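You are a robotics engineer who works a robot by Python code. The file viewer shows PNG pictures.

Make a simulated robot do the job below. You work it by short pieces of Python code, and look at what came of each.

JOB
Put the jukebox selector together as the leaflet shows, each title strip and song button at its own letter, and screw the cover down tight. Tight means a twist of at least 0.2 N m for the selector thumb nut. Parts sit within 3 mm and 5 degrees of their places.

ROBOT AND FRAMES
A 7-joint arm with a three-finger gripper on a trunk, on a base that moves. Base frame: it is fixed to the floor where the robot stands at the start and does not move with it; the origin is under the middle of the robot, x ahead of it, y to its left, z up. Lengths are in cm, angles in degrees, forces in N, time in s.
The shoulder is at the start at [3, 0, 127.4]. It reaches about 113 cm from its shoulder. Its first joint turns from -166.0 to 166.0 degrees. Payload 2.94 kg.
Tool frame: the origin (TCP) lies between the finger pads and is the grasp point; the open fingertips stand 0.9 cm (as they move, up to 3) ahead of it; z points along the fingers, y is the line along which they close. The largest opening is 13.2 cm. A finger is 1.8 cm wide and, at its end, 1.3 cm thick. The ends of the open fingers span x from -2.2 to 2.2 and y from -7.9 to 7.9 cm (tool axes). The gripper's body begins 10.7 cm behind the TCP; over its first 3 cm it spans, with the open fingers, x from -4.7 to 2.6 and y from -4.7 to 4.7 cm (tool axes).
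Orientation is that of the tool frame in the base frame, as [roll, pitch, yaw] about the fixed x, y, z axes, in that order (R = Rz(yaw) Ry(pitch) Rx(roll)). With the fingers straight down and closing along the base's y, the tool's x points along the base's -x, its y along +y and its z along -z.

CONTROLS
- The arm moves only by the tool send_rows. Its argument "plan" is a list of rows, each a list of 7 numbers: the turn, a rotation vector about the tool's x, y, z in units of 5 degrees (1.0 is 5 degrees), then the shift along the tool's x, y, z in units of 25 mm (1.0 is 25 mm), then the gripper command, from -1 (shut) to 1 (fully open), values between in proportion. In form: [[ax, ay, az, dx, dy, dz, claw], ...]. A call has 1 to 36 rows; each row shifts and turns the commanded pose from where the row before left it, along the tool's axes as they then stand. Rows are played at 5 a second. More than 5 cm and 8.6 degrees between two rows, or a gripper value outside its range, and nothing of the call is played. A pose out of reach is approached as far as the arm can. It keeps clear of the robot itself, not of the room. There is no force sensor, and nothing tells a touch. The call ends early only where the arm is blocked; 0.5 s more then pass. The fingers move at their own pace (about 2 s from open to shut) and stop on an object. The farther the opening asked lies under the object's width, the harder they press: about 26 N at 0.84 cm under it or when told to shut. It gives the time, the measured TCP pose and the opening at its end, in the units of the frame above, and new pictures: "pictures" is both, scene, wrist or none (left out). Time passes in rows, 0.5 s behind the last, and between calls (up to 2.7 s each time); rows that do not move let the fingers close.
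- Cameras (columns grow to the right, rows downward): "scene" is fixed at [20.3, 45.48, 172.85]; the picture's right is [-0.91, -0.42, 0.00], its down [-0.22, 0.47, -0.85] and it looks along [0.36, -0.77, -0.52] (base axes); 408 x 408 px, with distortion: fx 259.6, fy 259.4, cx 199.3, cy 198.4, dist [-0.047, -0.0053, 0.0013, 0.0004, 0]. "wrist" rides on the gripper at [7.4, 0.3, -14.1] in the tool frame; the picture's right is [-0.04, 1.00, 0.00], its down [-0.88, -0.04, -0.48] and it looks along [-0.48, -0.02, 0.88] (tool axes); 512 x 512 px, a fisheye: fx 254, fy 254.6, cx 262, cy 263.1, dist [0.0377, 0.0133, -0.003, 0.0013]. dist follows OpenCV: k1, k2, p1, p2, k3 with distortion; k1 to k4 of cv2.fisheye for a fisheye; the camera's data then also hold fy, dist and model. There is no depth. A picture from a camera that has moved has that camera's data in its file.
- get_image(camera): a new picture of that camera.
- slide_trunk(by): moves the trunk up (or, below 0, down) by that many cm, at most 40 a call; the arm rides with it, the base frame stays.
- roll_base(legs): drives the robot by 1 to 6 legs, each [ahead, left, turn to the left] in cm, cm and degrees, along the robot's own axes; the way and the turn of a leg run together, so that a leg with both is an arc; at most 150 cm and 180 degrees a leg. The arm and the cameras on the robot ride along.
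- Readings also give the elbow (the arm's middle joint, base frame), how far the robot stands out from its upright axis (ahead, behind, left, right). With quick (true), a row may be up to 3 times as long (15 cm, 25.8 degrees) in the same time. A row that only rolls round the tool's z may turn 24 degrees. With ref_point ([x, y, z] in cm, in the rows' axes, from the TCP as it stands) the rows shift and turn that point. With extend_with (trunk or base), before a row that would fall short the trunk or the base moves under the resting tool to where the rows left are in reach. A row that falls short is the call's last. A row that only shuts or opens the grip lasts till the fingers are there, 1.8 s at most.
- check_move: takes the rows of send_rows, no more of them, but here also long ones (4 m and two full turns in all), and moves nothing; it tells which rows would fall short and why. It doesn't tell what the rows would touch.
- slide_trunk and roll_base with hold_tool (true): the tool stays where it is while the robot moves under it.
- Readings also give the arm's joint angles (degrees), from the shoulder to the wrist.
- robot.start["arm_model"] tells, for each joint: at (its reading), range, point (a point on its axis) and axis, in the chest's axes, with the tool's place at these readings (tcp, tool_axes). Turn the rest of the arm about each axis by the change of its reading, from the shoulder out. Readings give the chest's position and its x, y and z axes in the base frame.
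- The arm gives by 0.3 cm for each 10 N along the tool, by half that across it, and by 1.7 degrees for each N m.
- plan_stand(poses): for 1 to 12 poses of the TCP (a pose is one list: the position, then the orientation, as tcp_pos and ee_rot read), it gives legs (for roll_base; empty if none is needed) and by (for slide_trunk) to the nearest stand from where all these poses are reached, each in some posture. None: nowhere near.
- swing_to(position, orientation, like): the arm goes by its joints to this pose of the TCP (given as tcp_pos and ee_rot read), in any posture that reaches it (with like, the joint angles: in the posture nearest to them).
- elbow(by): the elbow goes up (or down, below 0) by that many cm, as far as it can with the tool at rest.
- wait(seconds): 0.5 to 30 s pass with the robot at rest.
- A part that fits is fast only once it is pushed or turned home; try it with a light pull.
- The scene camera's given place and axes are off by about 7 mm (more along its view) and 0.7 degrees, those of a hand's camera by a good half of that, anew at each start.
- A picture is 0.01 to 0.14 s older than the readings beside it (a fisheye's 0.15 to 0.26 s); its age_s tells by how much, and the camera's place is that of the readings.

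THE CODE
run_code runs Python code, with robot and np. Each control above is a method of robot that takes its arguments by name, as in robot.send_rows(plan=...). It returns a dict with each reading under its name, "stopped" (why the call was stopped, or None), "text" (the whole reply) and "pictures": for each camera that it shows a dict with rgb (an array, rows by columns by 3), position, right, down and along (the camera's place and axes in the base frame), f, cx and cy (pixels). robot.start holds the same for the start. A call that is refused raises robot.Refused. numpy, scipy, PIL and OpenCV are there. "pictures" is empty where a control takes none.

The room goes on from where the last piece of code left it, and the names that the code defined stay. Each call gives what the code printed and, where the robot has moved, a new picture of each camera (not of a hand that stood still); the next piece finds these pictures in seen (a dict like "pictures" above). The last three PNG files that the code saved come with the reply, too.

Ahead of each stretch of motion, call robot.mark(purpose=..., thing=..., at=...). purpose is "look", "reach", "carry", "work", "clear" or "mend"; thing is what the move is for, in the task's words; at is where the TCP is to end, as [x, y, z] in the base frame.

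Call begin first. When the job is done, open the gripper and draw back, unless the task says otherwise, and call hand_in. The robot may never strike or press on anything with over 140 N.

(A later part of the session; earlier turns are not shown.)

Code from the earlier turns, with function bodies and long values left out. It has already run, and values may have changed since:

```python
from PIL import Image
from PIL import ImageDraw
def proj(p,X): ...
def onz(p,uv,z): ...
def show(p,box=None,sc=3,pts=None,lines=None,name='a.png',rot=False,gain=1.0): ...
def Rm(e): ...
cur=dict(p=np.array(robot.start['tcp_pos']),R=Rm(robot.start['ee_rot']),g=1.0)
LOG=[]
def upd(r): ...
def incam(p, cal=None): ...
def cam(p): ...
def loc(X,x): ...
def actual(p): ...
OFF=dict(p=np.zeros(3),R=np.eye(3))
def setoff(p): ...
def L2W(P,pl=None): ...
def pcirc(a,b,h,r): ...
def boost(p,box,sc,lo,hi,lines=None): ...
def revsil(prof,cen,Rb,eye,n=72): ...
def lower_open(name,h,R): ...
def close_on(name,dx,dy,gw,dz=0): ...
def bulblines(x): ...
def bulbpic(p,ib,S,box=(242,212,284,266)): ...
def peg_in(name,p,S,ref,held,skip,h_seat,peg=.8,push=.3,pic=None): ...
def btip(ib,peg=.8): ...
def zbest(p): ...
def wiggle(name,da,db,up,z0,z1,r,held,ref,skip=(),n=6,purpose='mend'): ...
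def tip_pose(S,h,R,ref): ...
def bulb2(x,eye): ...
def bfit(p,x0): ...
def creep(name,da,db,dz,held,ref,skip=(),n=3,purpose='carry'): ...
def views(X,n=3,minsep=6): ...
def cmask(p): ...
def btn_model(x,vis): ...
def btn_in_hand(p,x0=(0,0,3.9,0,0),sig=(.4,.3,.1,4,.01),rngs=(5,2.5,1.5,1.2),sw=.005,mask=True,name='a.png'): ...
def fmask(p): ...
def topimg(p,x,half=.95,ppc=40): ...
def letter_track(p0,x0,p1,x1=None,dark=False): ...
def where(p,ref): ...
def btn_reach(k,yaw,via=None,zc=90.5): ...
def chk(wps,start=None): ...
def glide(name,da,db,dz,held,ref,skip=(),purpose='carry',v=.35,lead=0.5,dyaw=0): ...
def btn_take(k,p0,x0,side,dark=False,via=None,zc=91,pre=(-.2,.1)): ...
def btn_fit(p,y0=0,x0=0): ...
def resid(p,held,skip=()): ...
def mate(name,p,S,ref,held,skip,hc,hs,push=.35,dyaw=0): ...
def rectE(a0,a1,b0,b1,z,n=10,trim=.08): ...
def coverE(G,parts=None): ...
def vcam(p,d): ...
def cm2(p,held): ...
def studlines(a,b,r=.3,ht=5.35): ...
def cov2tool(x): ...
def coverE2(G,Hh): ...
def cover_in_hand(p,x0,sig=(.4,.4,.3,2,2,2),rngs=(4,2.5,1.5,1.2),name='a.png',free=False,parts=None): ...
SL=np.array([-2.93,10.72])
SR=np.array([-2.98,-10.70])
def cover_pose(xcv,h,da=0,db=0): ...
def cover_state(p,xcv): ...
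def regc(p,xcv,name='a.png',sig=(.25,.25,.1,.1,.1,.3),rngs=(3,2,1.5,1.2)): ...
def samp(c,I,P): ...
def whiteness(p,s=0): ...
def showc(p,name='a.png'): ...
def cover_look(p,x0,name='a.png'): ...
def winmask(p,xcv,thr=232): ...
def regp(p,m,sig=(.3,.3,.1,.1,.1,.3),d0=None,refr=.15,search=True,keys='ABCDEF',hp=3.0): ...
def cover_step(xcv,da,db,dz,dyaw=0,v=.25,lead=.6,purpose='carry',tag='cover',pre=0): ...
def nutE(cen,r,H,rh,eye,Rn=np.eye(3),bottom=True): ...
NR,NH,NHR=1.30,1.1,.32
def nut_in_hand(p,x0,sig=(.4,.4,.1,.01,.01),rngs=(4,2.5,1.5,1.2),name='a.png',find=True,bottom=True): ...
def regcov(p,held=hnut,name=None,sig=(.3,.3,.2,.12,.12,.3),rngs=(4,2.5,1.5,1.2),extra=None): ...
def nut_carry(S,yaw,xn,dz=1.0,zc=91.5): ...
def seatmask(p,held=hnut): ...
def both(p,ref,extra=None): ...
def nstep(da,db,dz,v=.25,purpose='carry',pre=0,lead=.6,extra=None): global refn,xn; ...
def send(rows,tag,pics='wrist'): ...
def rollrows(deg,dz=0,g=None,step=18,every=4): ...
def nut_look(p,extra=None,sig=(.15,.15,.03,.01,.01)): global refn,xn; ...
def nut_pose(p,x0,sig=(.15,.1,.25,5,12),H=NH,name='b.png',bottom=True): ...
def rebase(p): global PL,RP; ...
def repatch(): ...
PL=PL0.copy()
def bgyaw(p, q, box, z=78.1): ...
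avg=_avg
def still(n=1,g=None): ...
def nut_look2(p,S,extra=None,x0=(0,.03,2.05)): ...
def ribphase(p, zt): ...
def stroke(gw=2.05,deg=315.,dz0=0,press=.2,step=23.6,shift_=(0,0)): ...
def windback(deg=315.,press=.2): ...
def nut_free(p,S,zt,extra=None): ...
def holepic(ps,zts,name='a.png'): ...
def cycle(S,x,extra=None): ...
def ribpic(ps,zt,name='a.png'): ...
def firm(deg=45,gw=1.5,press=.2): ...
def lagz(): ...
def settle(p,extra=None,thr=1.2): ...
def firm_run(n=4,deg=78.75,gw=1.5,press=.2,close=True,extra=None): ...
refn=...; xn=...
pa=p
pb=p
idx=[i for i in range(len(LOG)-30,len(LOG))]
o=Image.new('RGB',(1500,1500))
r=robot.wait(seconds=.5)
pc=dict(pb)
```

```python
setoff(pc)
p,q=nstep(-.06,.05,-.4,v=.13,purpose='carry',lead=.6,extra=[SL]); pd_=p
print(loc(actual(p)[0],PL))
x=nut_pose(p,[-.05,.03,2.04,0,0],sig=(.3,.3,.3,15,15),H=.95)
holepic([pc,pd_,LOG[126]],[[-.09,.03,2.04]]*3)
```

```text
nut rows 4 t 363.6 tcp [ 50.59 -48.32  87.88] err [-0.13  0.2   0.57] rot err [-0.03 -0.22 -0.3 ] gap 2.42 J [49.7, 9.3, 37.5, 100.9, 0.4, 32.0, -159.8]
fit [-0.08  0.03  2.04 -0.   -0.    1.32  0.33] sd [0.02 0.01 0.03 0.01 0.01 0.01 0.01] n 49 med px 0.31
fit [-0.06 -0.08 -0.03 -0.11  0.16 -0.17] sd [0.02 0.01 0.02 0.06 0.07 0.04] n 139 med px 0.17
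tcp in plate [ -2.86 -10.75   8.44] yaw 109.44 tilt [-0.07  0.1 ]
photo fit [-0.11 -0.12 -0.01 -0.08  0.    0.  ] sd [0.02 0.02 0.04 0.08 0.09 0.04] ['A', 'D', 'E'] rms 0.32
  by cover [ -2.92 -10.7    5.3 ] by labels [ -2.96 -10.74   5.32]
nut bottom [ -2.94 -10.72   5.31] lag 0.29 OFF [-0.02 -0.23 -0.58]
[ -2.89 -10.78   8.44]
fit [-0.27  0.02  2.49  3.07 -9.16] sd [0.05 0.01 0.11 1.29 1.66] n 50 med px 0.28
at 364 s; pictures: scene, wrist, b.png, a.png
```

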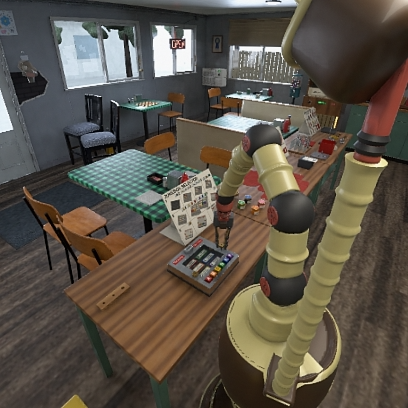

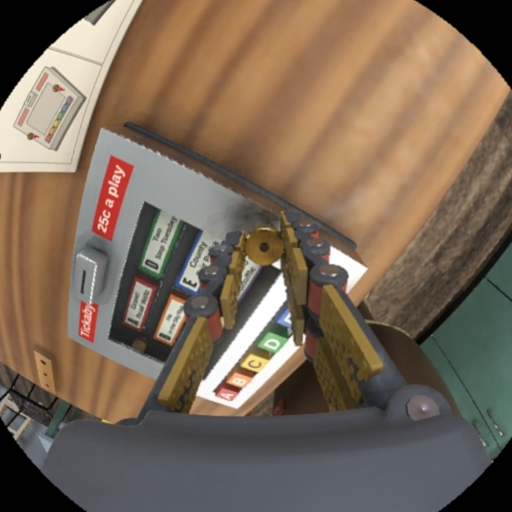

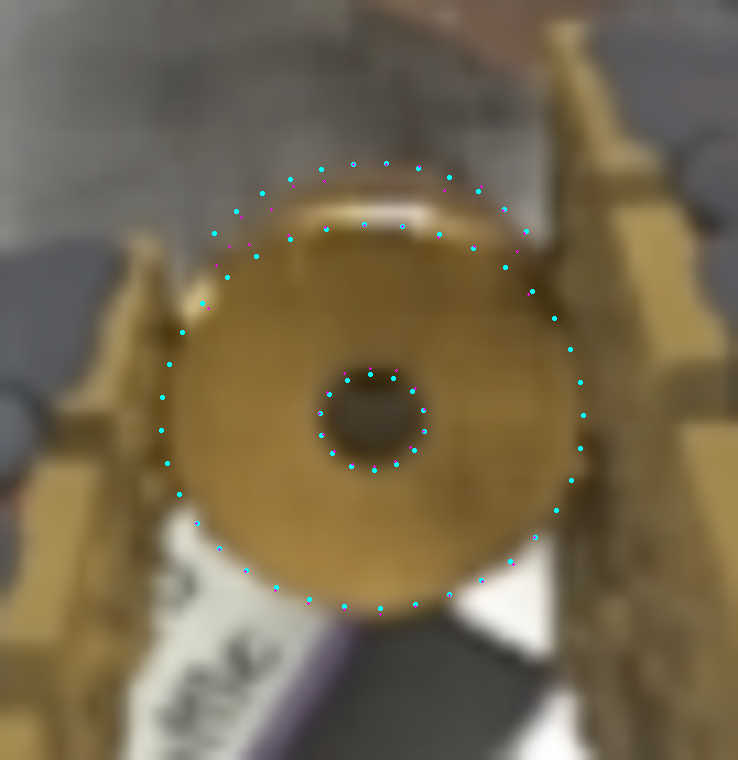

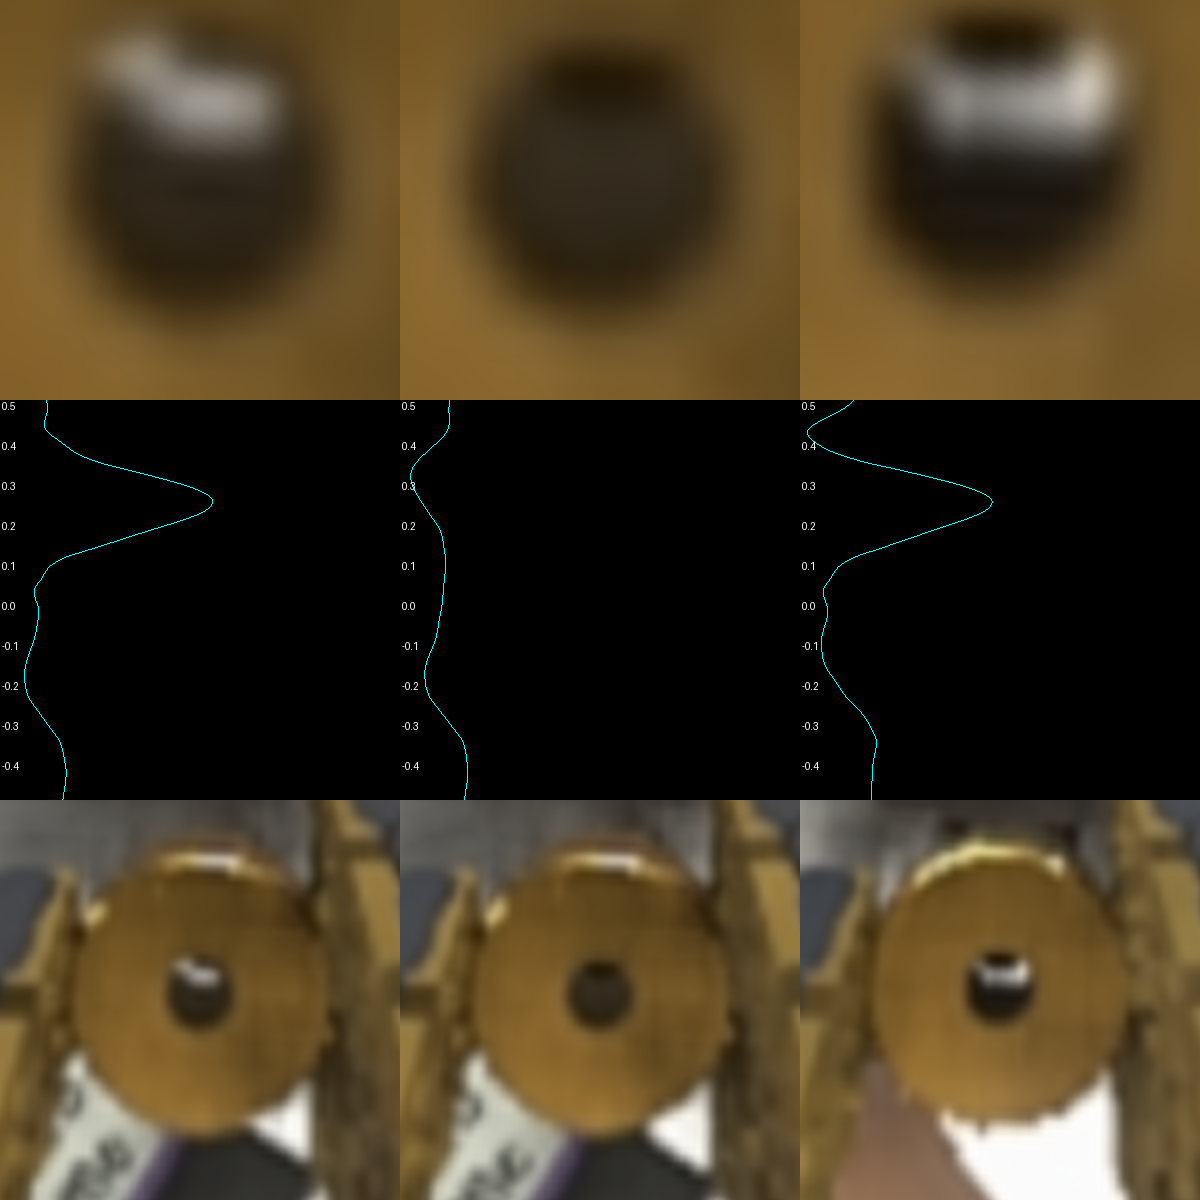

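```python
robot.mark(purpose='work',thing='selector thumb nut',at=(cur['mp']-[0,0,.2]).tolist())
g=cur['g']
rows=[[0,0,8.4/5,0,0,-.12/2.5,g]]+[[0,0,8.4/5,0,0,0,g]]*5+still(2)
p=send(rows,'screw'); pe=p; avg(8,base=p)
xn=nut_in_hand(p,xn,sig=(.15,.15,.03,.01,.01),name='b.png',rngs=(2,1.5,1.2)); refn=np.r_[xn[:2],xn[2]+NH]
print(both(p,refn,[SL]),'OFF',OFF['p'],loc(actual(p)[0],PL))
x=nut_pose(p,[-.05,.03,2.04,0,0],sig=(.3,.3,.3,15,15),H=.95)
holepic([pc,pd_,pe],[[-.09,.03,2.04]]*3)
```

```text
screw rows 8 t 365.3 tcp [ 50.58 -48.34  87.79] err [-0.14  0.18  0.36] rot err [0.15 0.26 0.1 ] gap 2.42 J7 -109.3
fit [-0.08  0.04  2.04 -0.   -0.    1.31  0.33] sd [0.02 0.01 0.03 0.01 0.01 0.01 0.01] n 50 med px 0.36
fit [ 0.04  0.04 -0.18  0.11 -0.01  0.07] sd [0.02 0.01 0.02 0.07 0.11 0.05] n 80 med px 0.22
tcp in plate [ -2.92 -10.68   8.28] yaw 59.66 tilt [ 0.28 -0.07]
photo fit [-0.03  0.   -0.05 -0.07 -0.    0.15] sd [0.02 0.02 0.04 0.08 0.09 0.05] ['A', 'B', 'E'] rms 0.36
  by cover [ -2.95 -10.59   5.14] by labels [ -3.01 -10.64   5.27]
[ -2.98 -10.62   5.21] OFF [ 0.03 -0.31 -0.35] [ -2.95 -10.7    8.34]
fit [ 0.09  0.04  1.77 -0.95 -5.3 ] sd [0.03 0.01 0.07 1.64 0.91] n 50 med px 0.19
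at 365 s; pictures: scene, wrist, b.png, a.png
```

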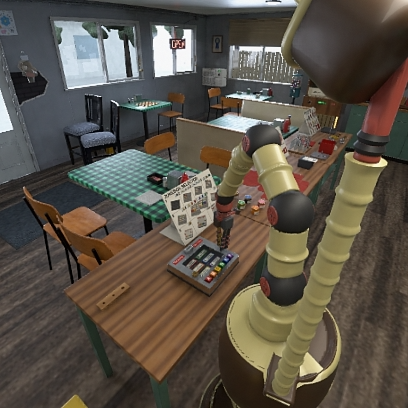

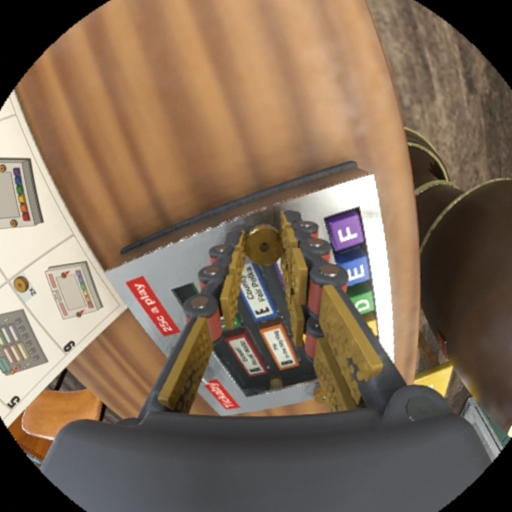

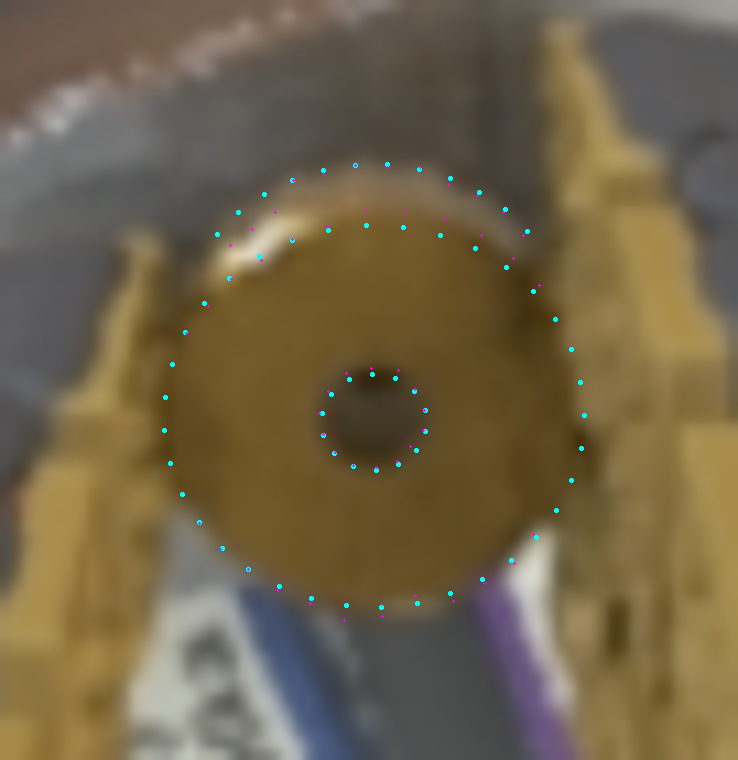

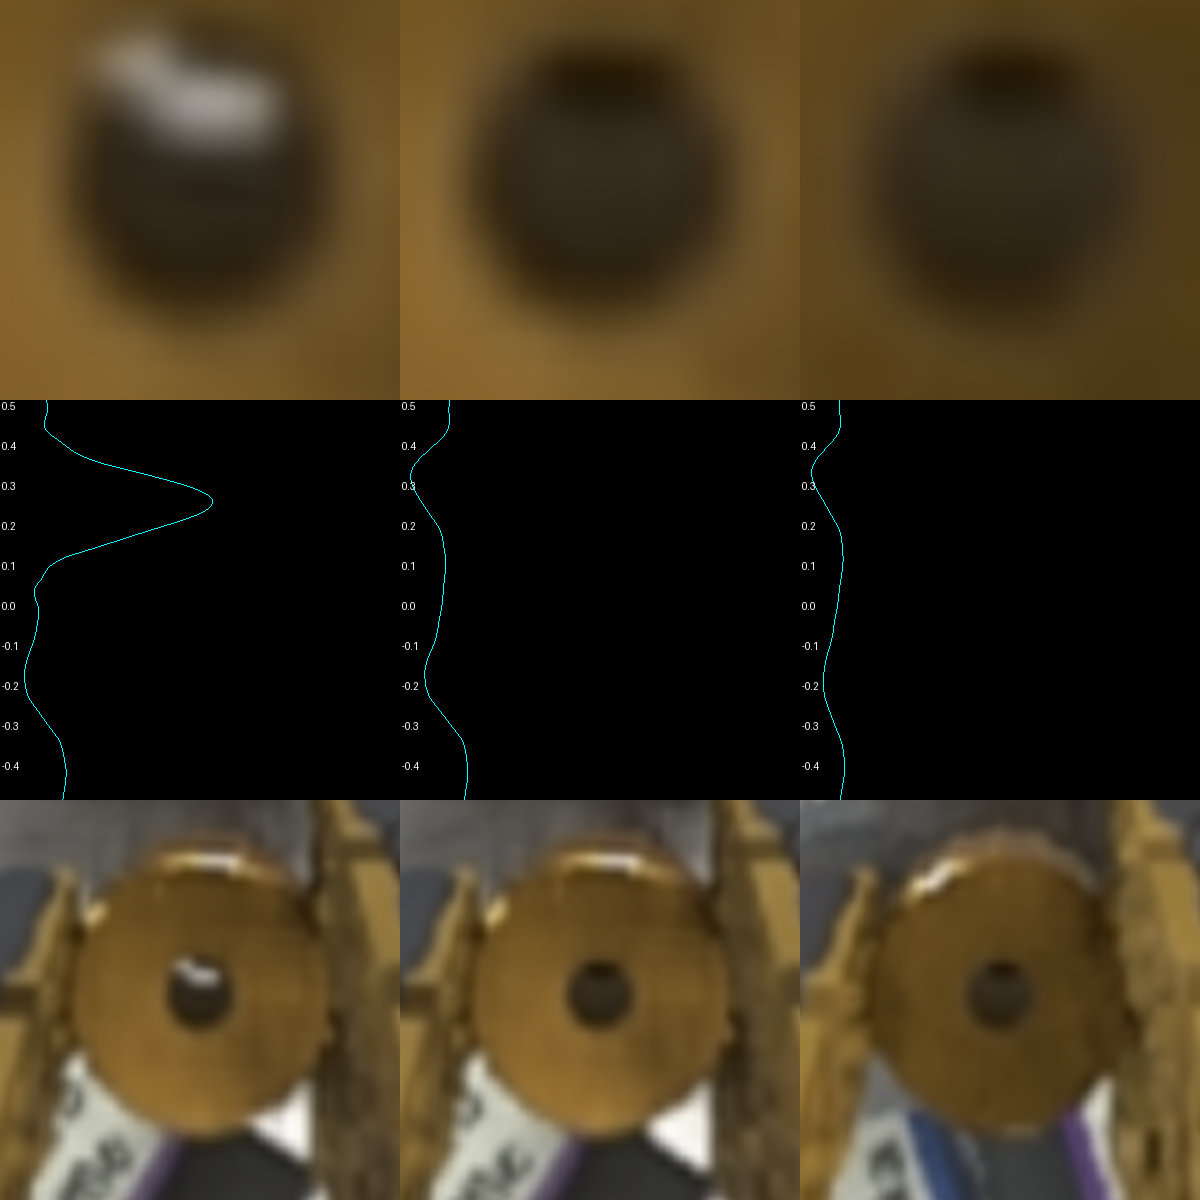

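```python
robot.mark(purpose='work',thing='selector thumb nut',at=(cur['mp']-[0,0,.3]).tolist())
g=cur['g']
rows=rollrows(100,dz=.3,step=12,every=2.7)+still(2)
print(np.round(rows,2))
p=send(rows,'screw'); pf=p; avg(8,base=p)
xn=nut_in_hand(p,xn,sig=(.15,.15,.03,.01,.01),name='b.png',rngs=(2,1.5,1.2)); refn=np.r_[xn[:2],xn[2]+NH]
regcov(p,extra=[SL],sig=(.3,.3,.2,.12,.12,1.5)); print('OFF',OFF['p'],loc(actual(p)[0],PL))
x=nut_pose(p,[-.05,.03,2.04,0,0],sig=(.3,.3,.3,15,15),H=.95)
holepic([pd_,pe,pf],[[-.09,.03,2.04]]*3)
```

```text
[[ 0.    0.    1.66  0.    0.    0.   -0.7 ]
 [ 0.    0.    1.66  0.    0.    0.   -0.7 ]
 [ 0.    0.    1.66  0.    0.    0.   -0.7 ]
 [ 0.    0.    1.68  0.    0.    0.04 -0.7 ]
 [ 0.    0.    1.66  0.    0.    0.   -0.7 ]
 [ 0.    0.    1.66  0.    0.    0.   -0.7 ]
 [ 0.    0.    1.66  0.    0.    0.   -0.7 ]
 [ 0.    0.    1.68  0.    0.    0.04 -0.7 ]
 [ 0.    0.    1.66  0.    0.    0.   -0.7 ]
 [ 0.    0.    1.66  0.    0.    0.   -0.7 ]
 [ 0.    0.    1.66  0.    0.    0.   -0.7 ]
 [ 0.    0.    1.68  0.    0.    0.04 -0.7 ]
 [ 0.    0.    0.    0.    0.    0.   -0.7 ]
 [ 0.    0.    0.    0.    0.    0.   -0.7 ]]
screw rows 14 t 368.2 tcp [ 50.5  -48.27  87.34] err [-0.22  0.25  0.21] rot err [ 0.19  0.23 -0.1 ] gap 2.42 J7 -9.3
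fit [-0.07  0.03  2.04 -0.   -0.    1.29  0.33] sd [0.02 0.01 0.03 0.01 0.01 0.01 0.01] n 49 med px 0.28
fit [ 0.12 -0.05  0.04  0.09  0.03  0.35] sd [0.01 0.01 0.02 0.09 0.07 0.04] n 98 med px 0.23
tcp in plate [ -2.92 -10.77   8.02] yaw -40.22 tilt [-0.08  0.42]
OFF [ 0.01 -0.23 -0.33] [ -2.92 -10.77   8.02]
fit [ 0.04  0.04  1.94 -0.52 -5.43] sd [0.03 0.01 0.07 1.36 0.85] n 49 med px 0.31
at 368 s; pictures: scene, wrist, b.png, a.png
```

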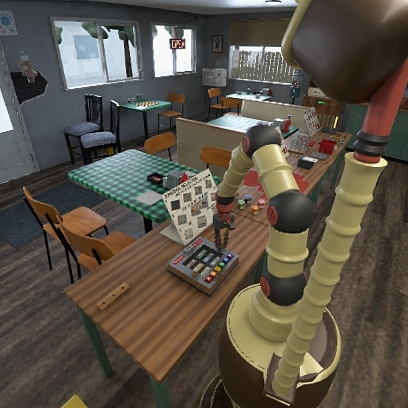

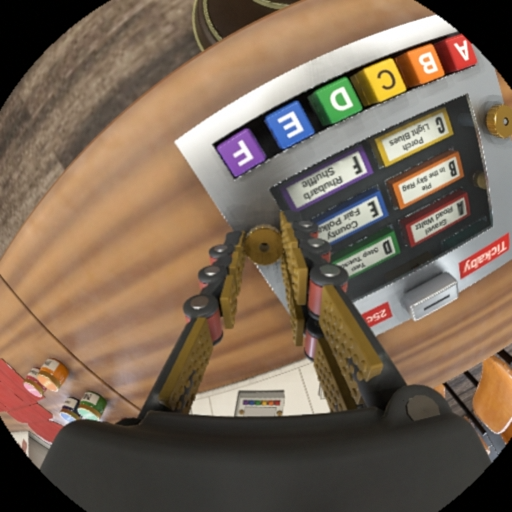

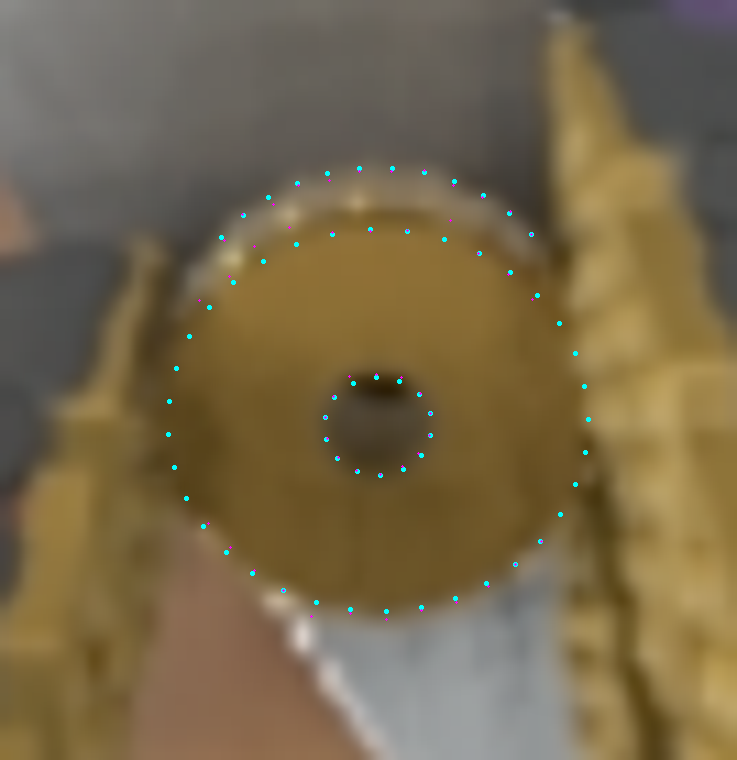

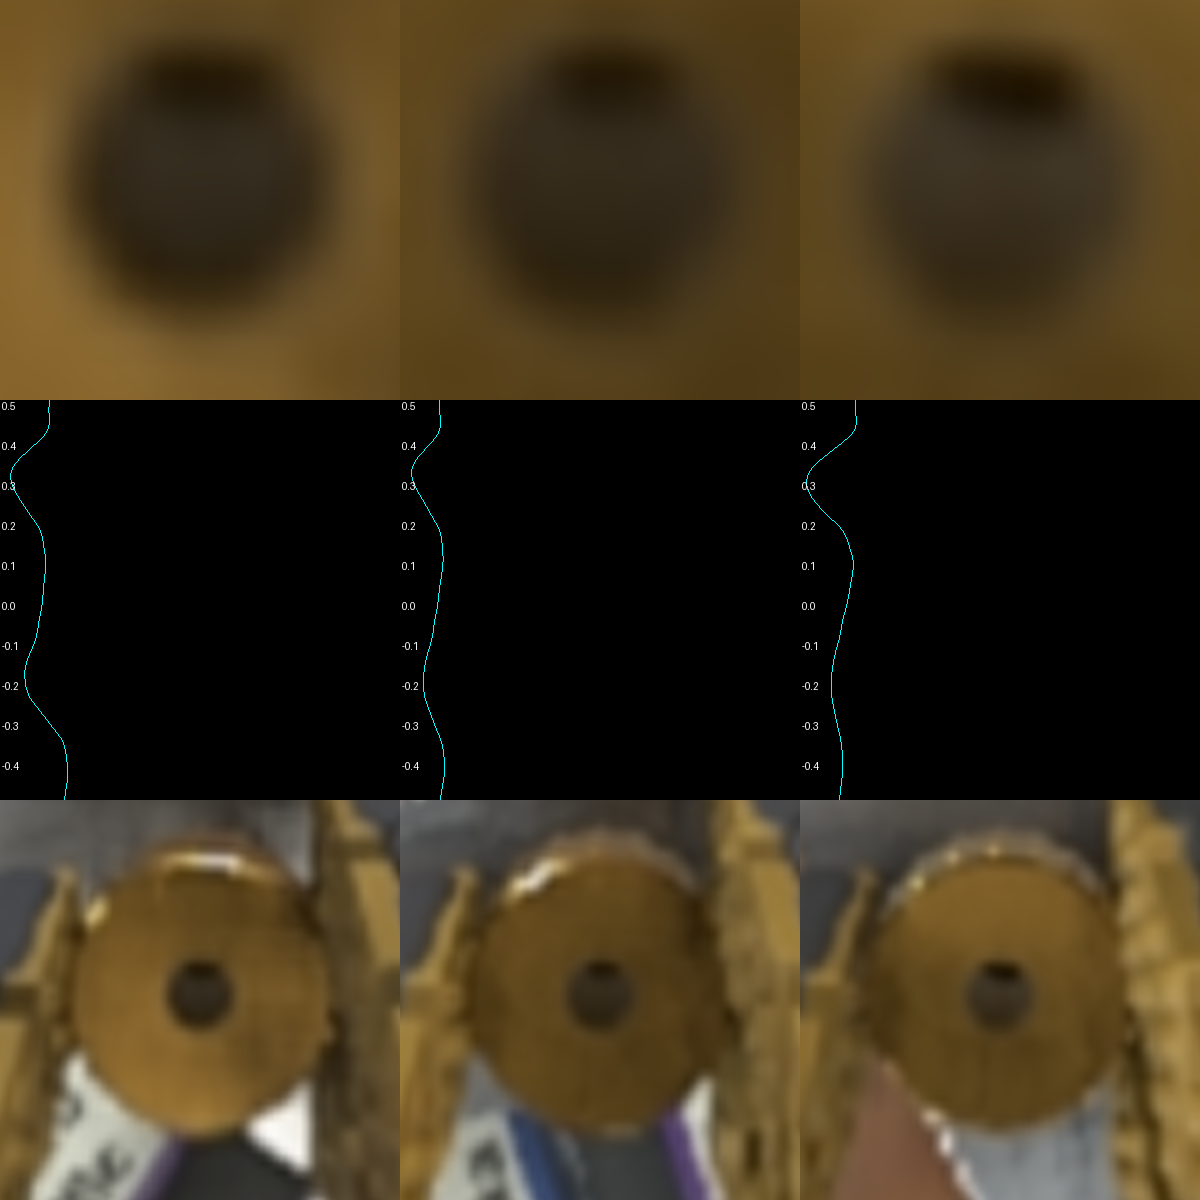

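```python
robot.mark(purpose='work',thing='selector thumb nut',at=(cur['mp']-[0,0,.35]).tolist())
rows=rollrows(170,dz=.4,step=18,every=2.4)+still(2)
p=send(rows,'screw'); pg=p; avg(8,base=p)
settle(p,[SL]); print('OFF',OFF['p'],loc(actual(p)[0],PL))
x=nut_pose(p,[-.05,.03,1.9,0,0],sig=(.3,.3,.3,15,15),H=.95); print('top',where(p,x[:3]))
holepic([pf,pg,LOG[127]],[[-.09,.03,2.04]]*3)
```

```text
screw rows 14 t 371.1 tcp [ 50.54 -48.21  87.16] err [-0.18  0.31  0.43] rot err [ 0.46  0.19 -0.1 ] gap 2.42 J7 160.4
fit [ 0.02 -0.07  0.02 -0.42  0.01  0.42] sd [0.01 0.01 0.02 0.05 0.06 0.04] n 142 med px 0.18
tcp in plate [ -2.99 -10.63   7.66] yaw 149.77 tilt [-0.05 -0.16]
OFF [ 0.05 -0.39 -0.37] [ -2.99 -10.63   7.66]
fit [-0.01  0.04  1.93 -1.24 -2.77] sd [0.03 0.01 0.07 1.33 0.83] n 49 med px 0.17
top [ -3.02 -10.66   5.72]
at 371 s; pictures: scene, wrist, a.png
```

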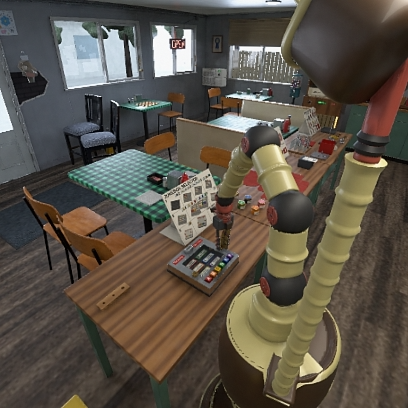

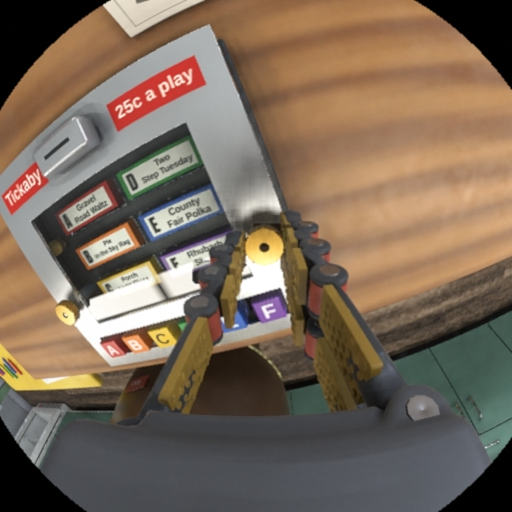

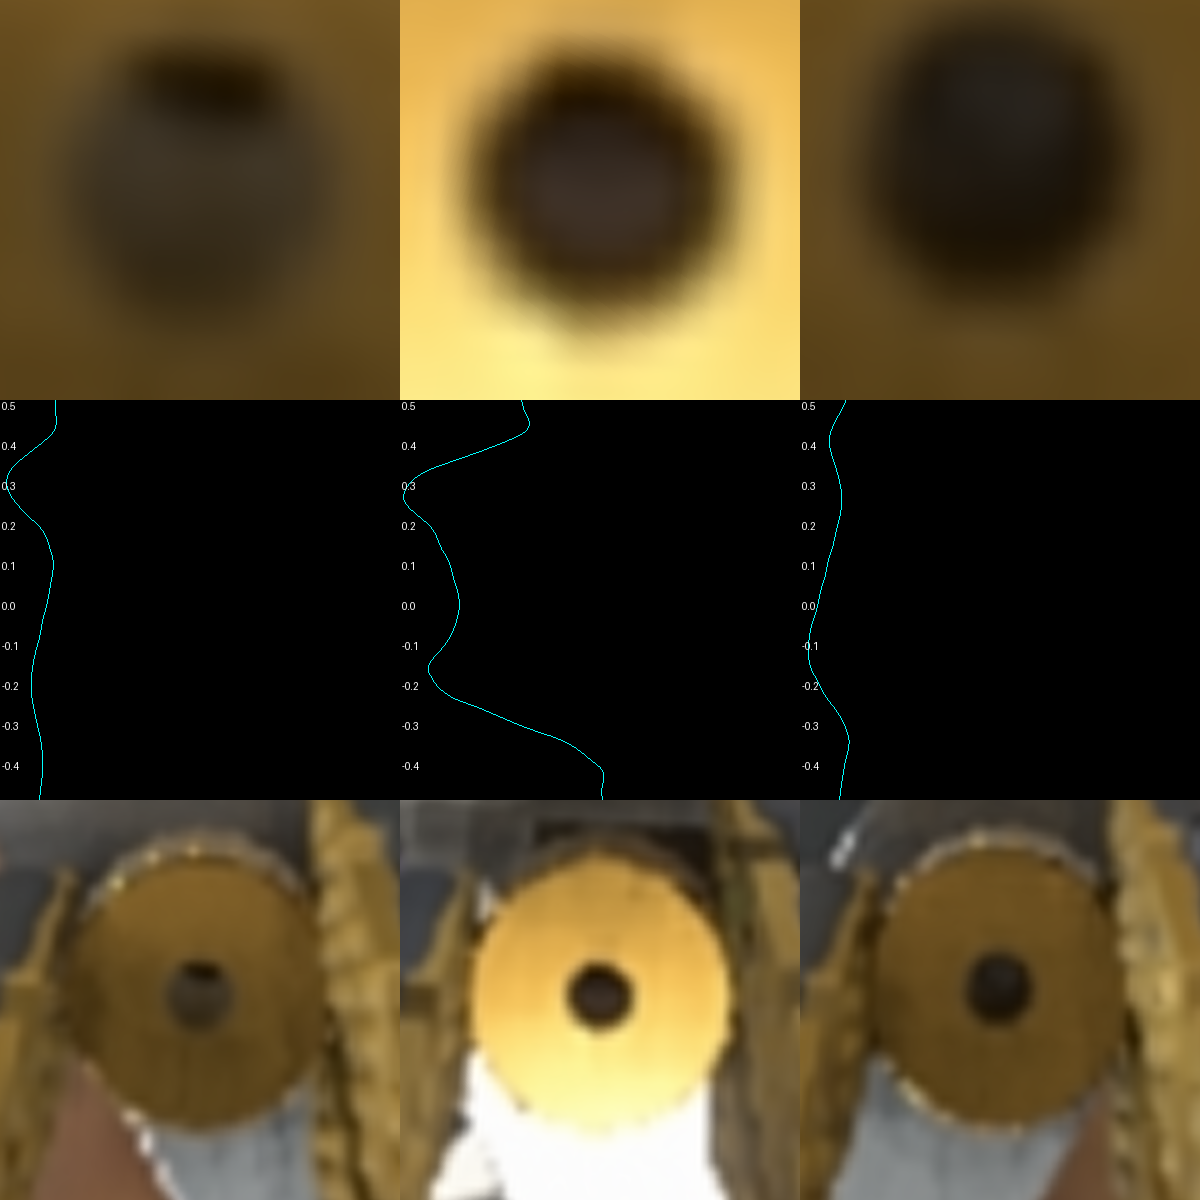

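```python
o=Image.new('RGB',(1500,1500))
k=0
for i in (119,120,121,122,123,124,127,129,139,140,141,144):
    q_=LOG[i]; c=cam(q_); P=L2W(np.array([[SR[0],SR[1],4.6]])); uv=proj(c,P)[0]
    if not (0<uv[0]<512 and 0<uv[1]<512): print(i,'out'); continue
    u,v=uv.round().astype(int); im=show(c,(u-20,v-20,u+20,v+20),9,name=None,lines=[(pcirc(*SR,5.25,.3),'red')]); d=ImageDraw.Draw(im); d.text((3,3),str(i)+' '+q_['tag'],fill='cyan'); o.paste(im,(375*(k%4),375*(k//4))); k+=1
for j,q_ in enumerate((LOG[125],LOG[128],pg,pf)):
    o.paste(boost(q_,(252,234,276,258),15,0,140),(375*j,1125))
o.save('a.png')
```

```text
122 out
123 out
139 out
144 out
at 371 s; pictures: a.png
```

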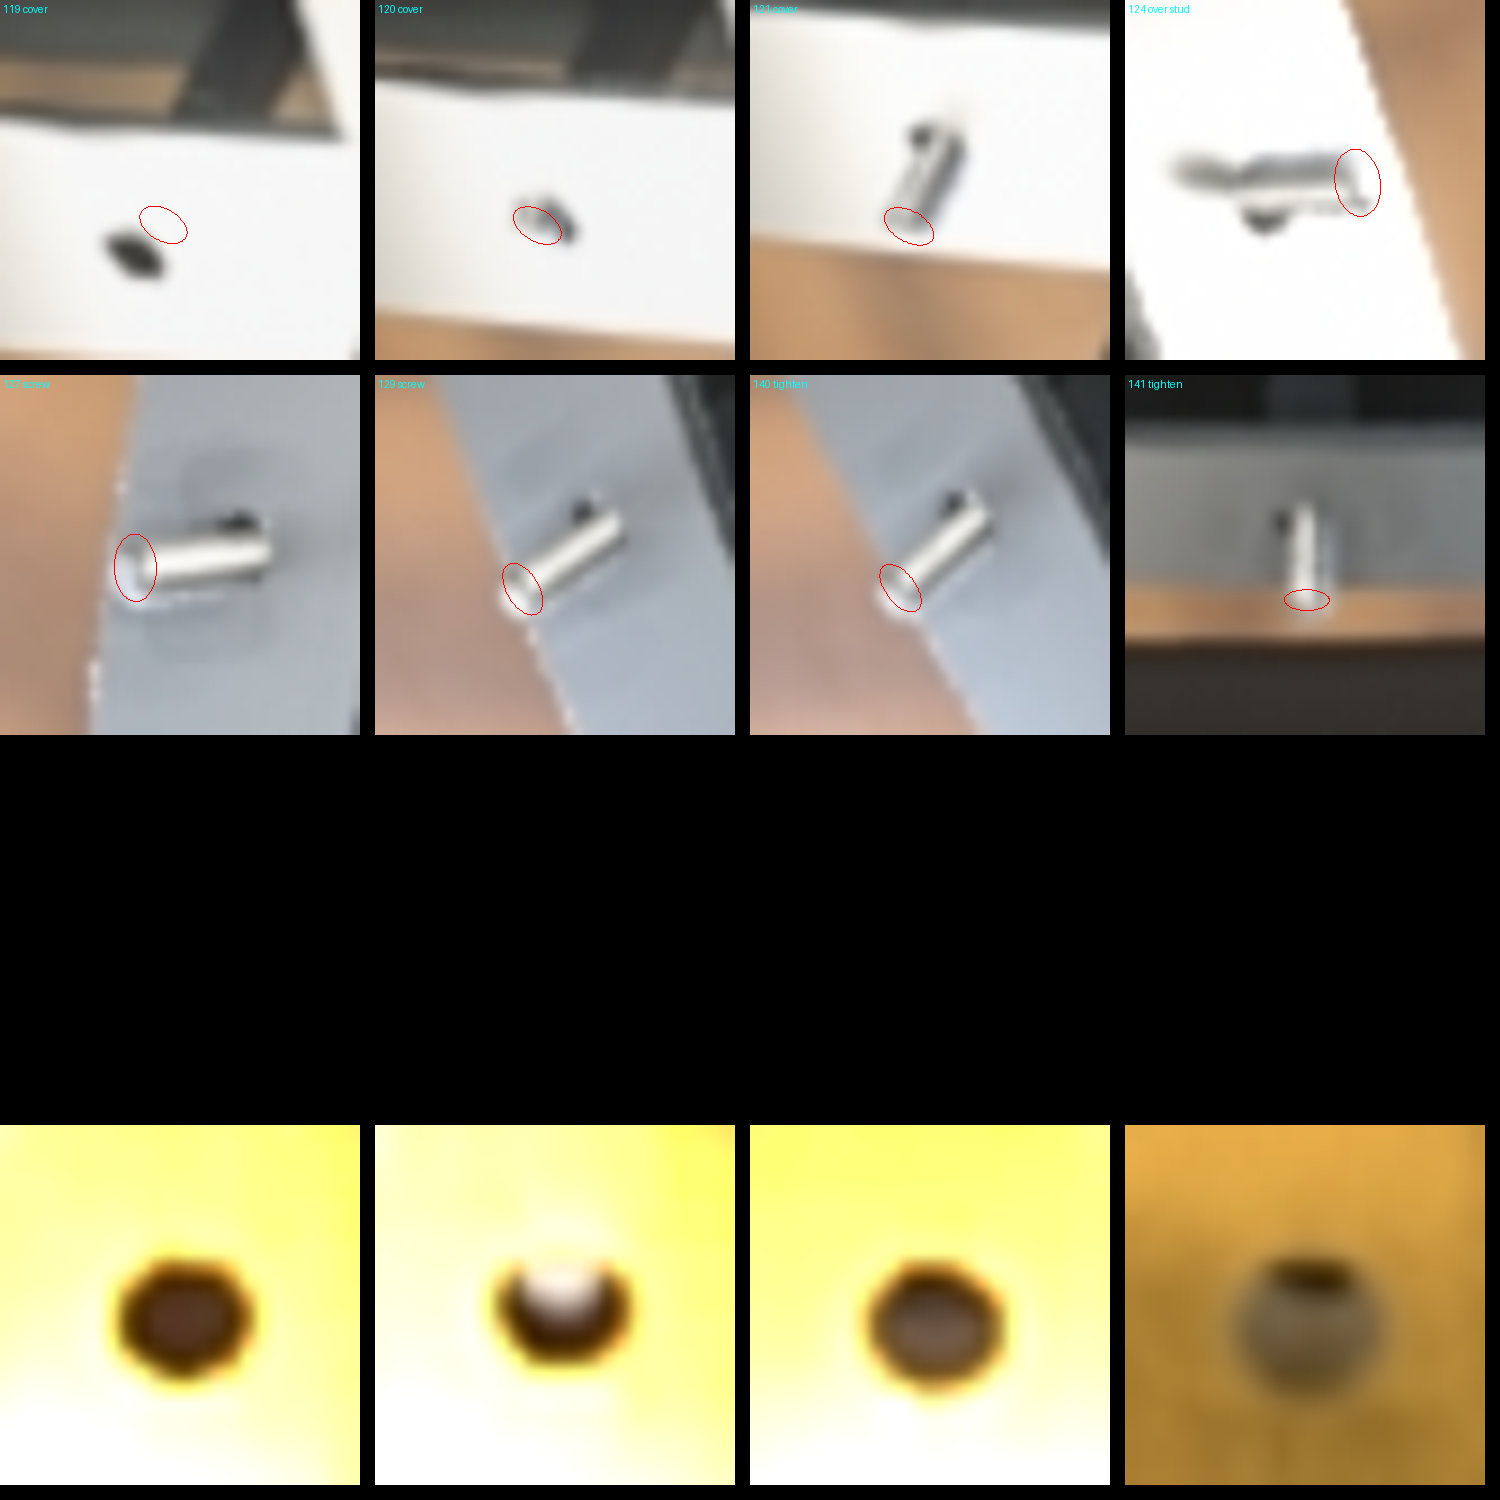

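```python
p=windback(); ph=p
settle(p,[SL])
x=nut_free(p,SR,2.1,[SL]); print(x,where(p,x[:3]))
holepic([pg,ph,LOG[128]],[[-.09,.03,2.04],x,[0,.03,2.15]])
```

```text
wind back rows 16 t 375.3 tcp [ 50.59 -48.37  87.31] err [-0.13  0.15  0.38] rot err [0.26 0.17 0.1 ] gap 3.48 J7 -154.7
fit [-0.03  0.   -0.05 -0.42  0.38 -1.29] sd [0.02 0.01 0.02 0.06 0.07 0.05] n 132 med px 0.19
tcp in plate [ -2.91 -10.72   7.78] yaw 103.36 tilt [ 0.36 -0.02]
fit [-0.12  0.   -0.17 -0.15  0.19 -0.03] sd [0.01 0.01 0.02 0.06 0.07 0.05] n 137 med px 0.17
tcp in plate [ -2.9  -10.76   7.82] yaw 104.28 tilt [ 0.06 -0.22]
  after rest: lag -0.10
fit [-0.12  0.   -0.17 -0.15  0.19 -0.03] sd [0.01 0.01 0.02 0.06 0.07 0.05] n 137 med px 0.17
tcp in plate [ -2.9  -10.76   7.82] yaw 104.28 tilt [ 0.06 -0.22]
fit [-0.15 -0.01  2.06 -0.86  0.41] sd [0.03 0.01 0.06 0.82 0.67] n 62 med px 0.33
>> nut top by size 5.76, by parallax 5.92 ribs (1.6, 0.003) base turned 0.03
[-0.15 -0.01  2.06 -0.86  0.41] [ -2.97 -10.61   5.76]
at 376 s; pictures: scene, wrist, a.png
```

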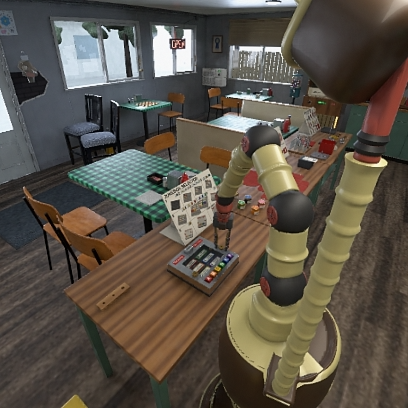

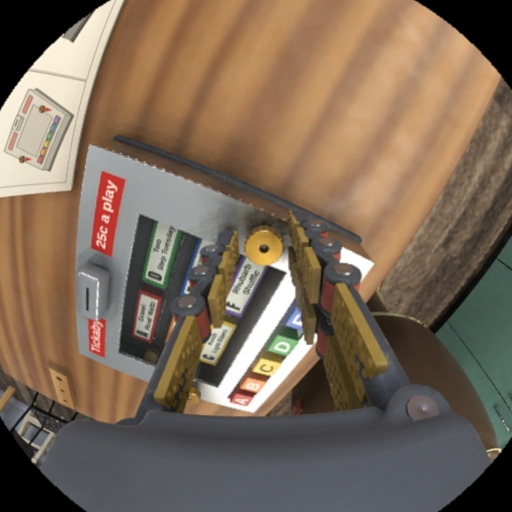

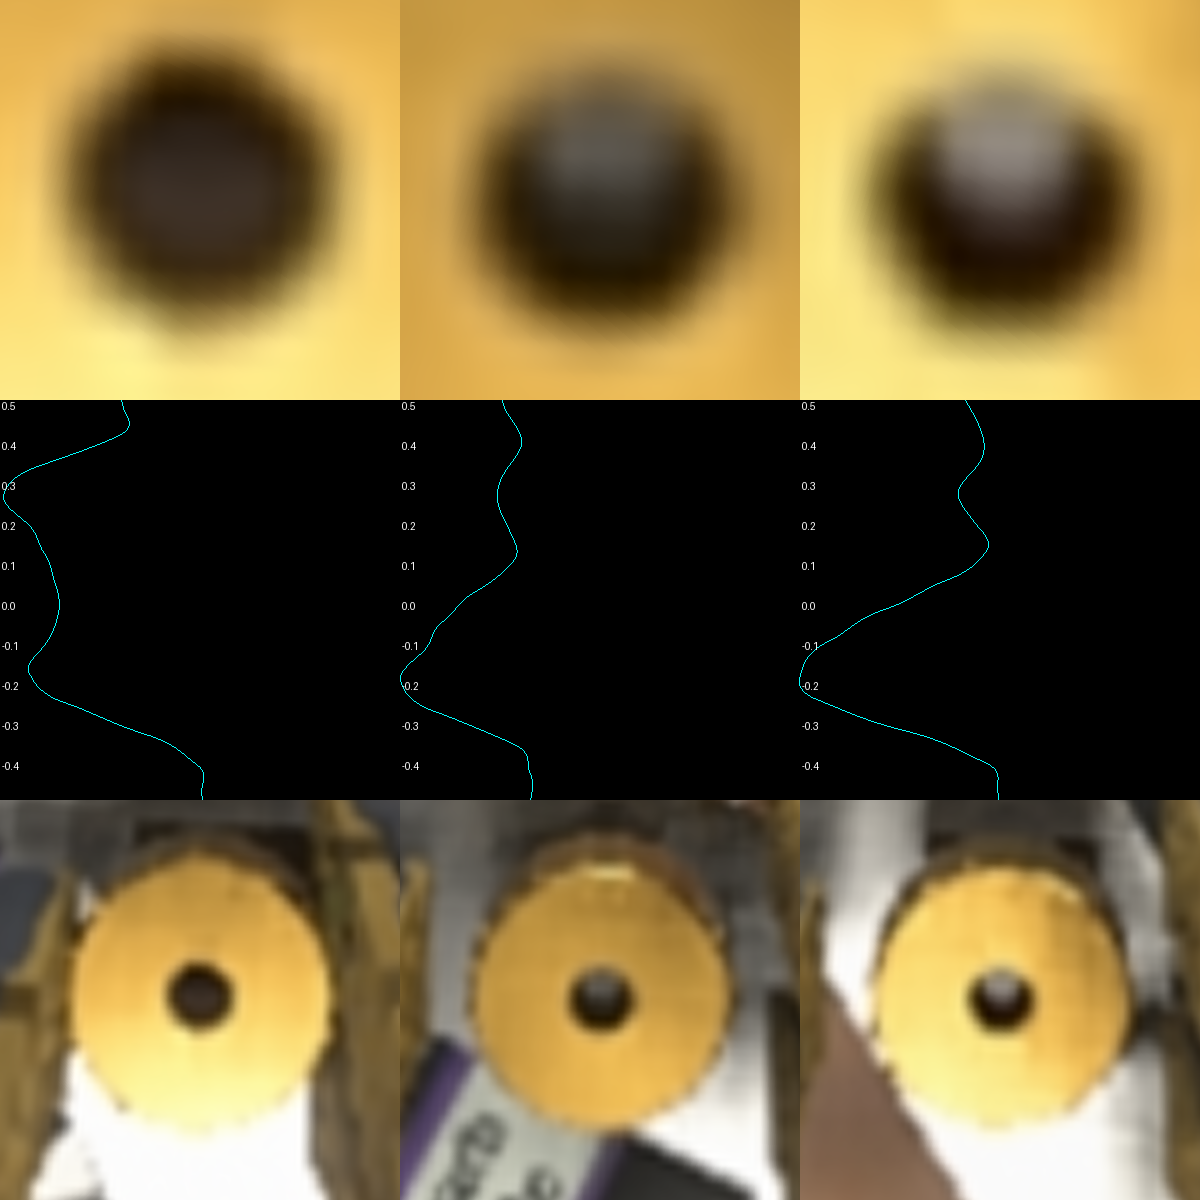

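```python
p=stroke(dz0=.42,shift_=(-.06,0)); pi1=p
regcov(p,sig=(.3,.3,.2,.12,.12,1.5),extra=[SL])
p=windback(); pi2=p
regcov(p,sig=(.3,.3,.2,.12,.12,1.5),extra=[SL])
x=nut_free(p,SR,1.75,[SL]); print(x,where(p,x[:3]))
holepic([ph,pi2,LOG[131]],[[-.15,-.01,2.06],x,[0,.03,2.1]])
```

```text
screw rows 17 t 379.7 tcp [ 50.59 -48.14  86.68] err [-0.11  0.32  0.37] rot err [ 0.09 -0.05 -0.1 ] gap 2.44 J7 160.4
fit [-0.23  0.32  0.03  0.09 -0.13 -0.11] sd [0.02 0.02 0.03 0.09 0.1  0.08] n 88 med px 1.19
tcp in plate [ -3.28 -10.38   7.39] yaw 149.23 tilt [-0.48  0.01]
wind back rows 16 t 383.6 tcp [ 50.5  -48.24  86.9 ] err [-0.2   0.22  0.39] rot err [-0.1   0.39  0.1 ] gap 3.44 J7 -153.8
fit [-0.05 -0.06  0.04 -0.24  0.16 -2.78] sd [0.01 0.01 0.02 0.06 0.07 0.04] n 132 med px 0.2
tcp in plate [ -2.98 -10.65   7.39] yaw 101.85 tilt [ 0.46 -0.04]
fit [-0.05 -0.06  0.04 -0.24  0.16 -2.78] sd [0.01 0.01 0.02 0.06 0.07 0.04] n 132 med px 0.2
tcp in plate [ -2.98 -10.65   7.39] yaw 101.85 tilt [ 0.46 -0.04]
fit [-0.05 -0.07  1.77 -0.51  0.02] sd [0.03 0.01 0.06 0.81 0.67] n 62 med px 0.36
>> nut top by size 5.62, by parallax 5.82 ribs (8.3, 0.006) base turned 2.78
[-0.05 -0.07  1.77 -0.51  0.02] [ -2.95 -10.58   5.62]
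at 384 s; pictures: scene, wrist, a.png
```

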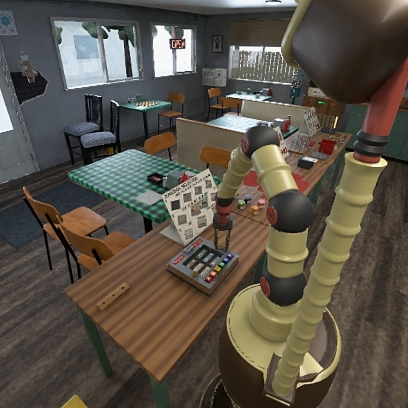

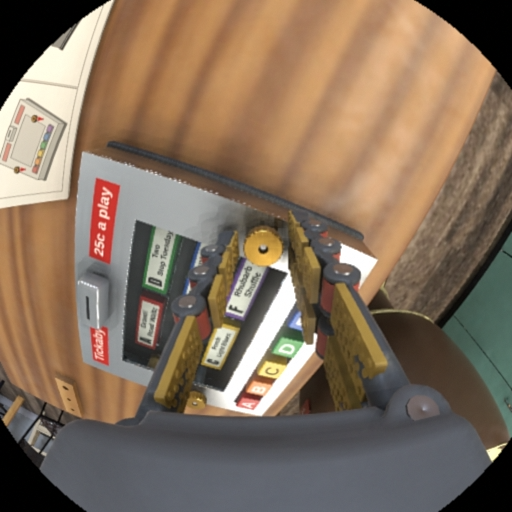

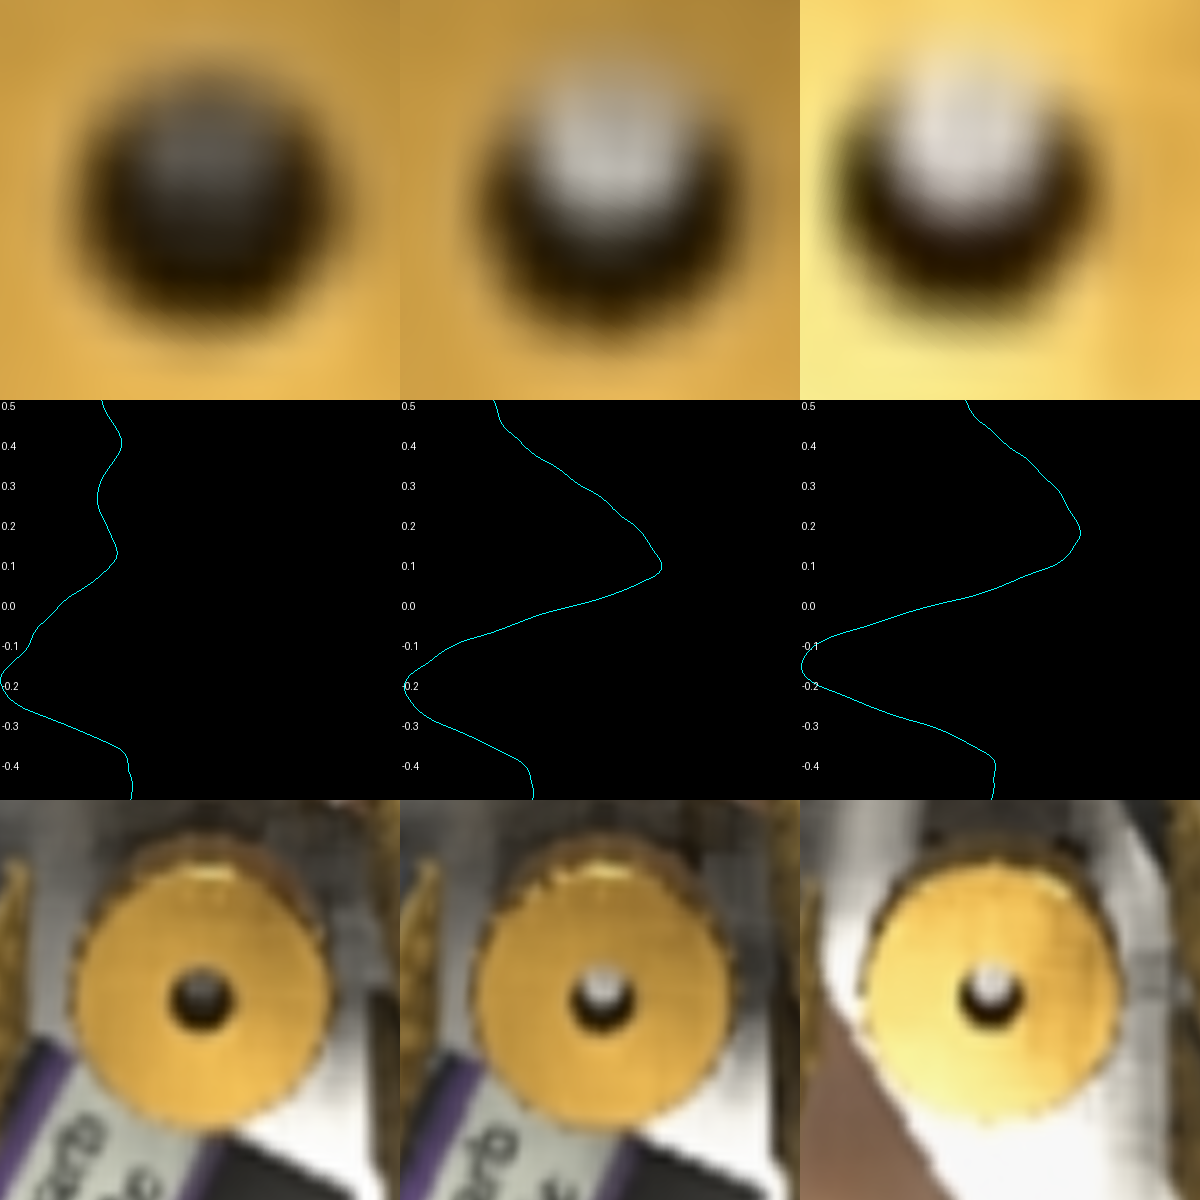

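```python
p=stroke(shift_=(0,-.04)); pj1=p
p=windback(); pj2=p
x2=nut_free(p,SR,1.8,[SL])
p=stroke(); pk1=p
p=windback(); pk2=p
x3=nut_free(p,SR,1.9,[SL])
holepic([pj2,pk2,LOG[135]],[x2,x3,[0,.03,1.9]])
```

```text
screw rows 17 t 388.1 tcp [ 50.76 -48.21  86.76] err [0.02 0.24 0.45] rot err [ 0.12  0.4  -0.3 ] gap 2.45 J7 161.3
wind back rows 16 t 391.9 tcp [ 50.56 -48.16  86.84] err [-0.18  0.29  0.33] rot err [0.09 0.44 0.1 ] gap 3.45 J7 -153.8
fit [ 0.13 -0.23  0.36  0.03 -0.03  0.49] sd [0.03 0.02 0.04 0.1  0.1  0.1 ] n 77 med px 1.03
tcp in plate [ -2.8  -10.89   7.77] yaw 105.03 tilt [ 0.22 -0.15]
fit [ 0.01 -0.    1.79 -1.05  0.42] sd [0.03 0.01 0.06 0.81 0.69] n 62 med px 0.28
>> nut top by size 5.98, by parallax 5.44 ribs (12.5, 0.006) base turned -0.49
screw rows 16 t 395.9 tcp [ 50.63 -48.21  86.71] err [-0.11  0.24  0.4 ] rot err [ 0.12  0.4  -0.2 ] gap 2.43 J7 161.5
wind back rows 16 t 400.0 tcp [ 50.53 -48.18  86.85] err [-0.21  0.27  0.34] rot err [ 0.12  0.34 -0.1 ] gap 3.47 J7 -153.8
fit [ 0.    0.01 -0.07 -0.12  0.13 -0.07] sd [0.01 0.01 0.02 0.06 0.07 0.04] n 132 med px 0.2
tcp in plate [ -2.96 -10.61   7.32] yaw 104.35 tilt [ 0.38 -0.14]
fit [-0.01 -0.03  1.8  -0.52  1.24] sd [0.03 0.01 0.06 0.78 0.69] n 62 med px 0.31
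>> nut top by size 5.52, by parallax 5.70 ribs (11.3, 0.006) base turned 0.07
at 400 s; pictures: scene, wrist, a.png
```

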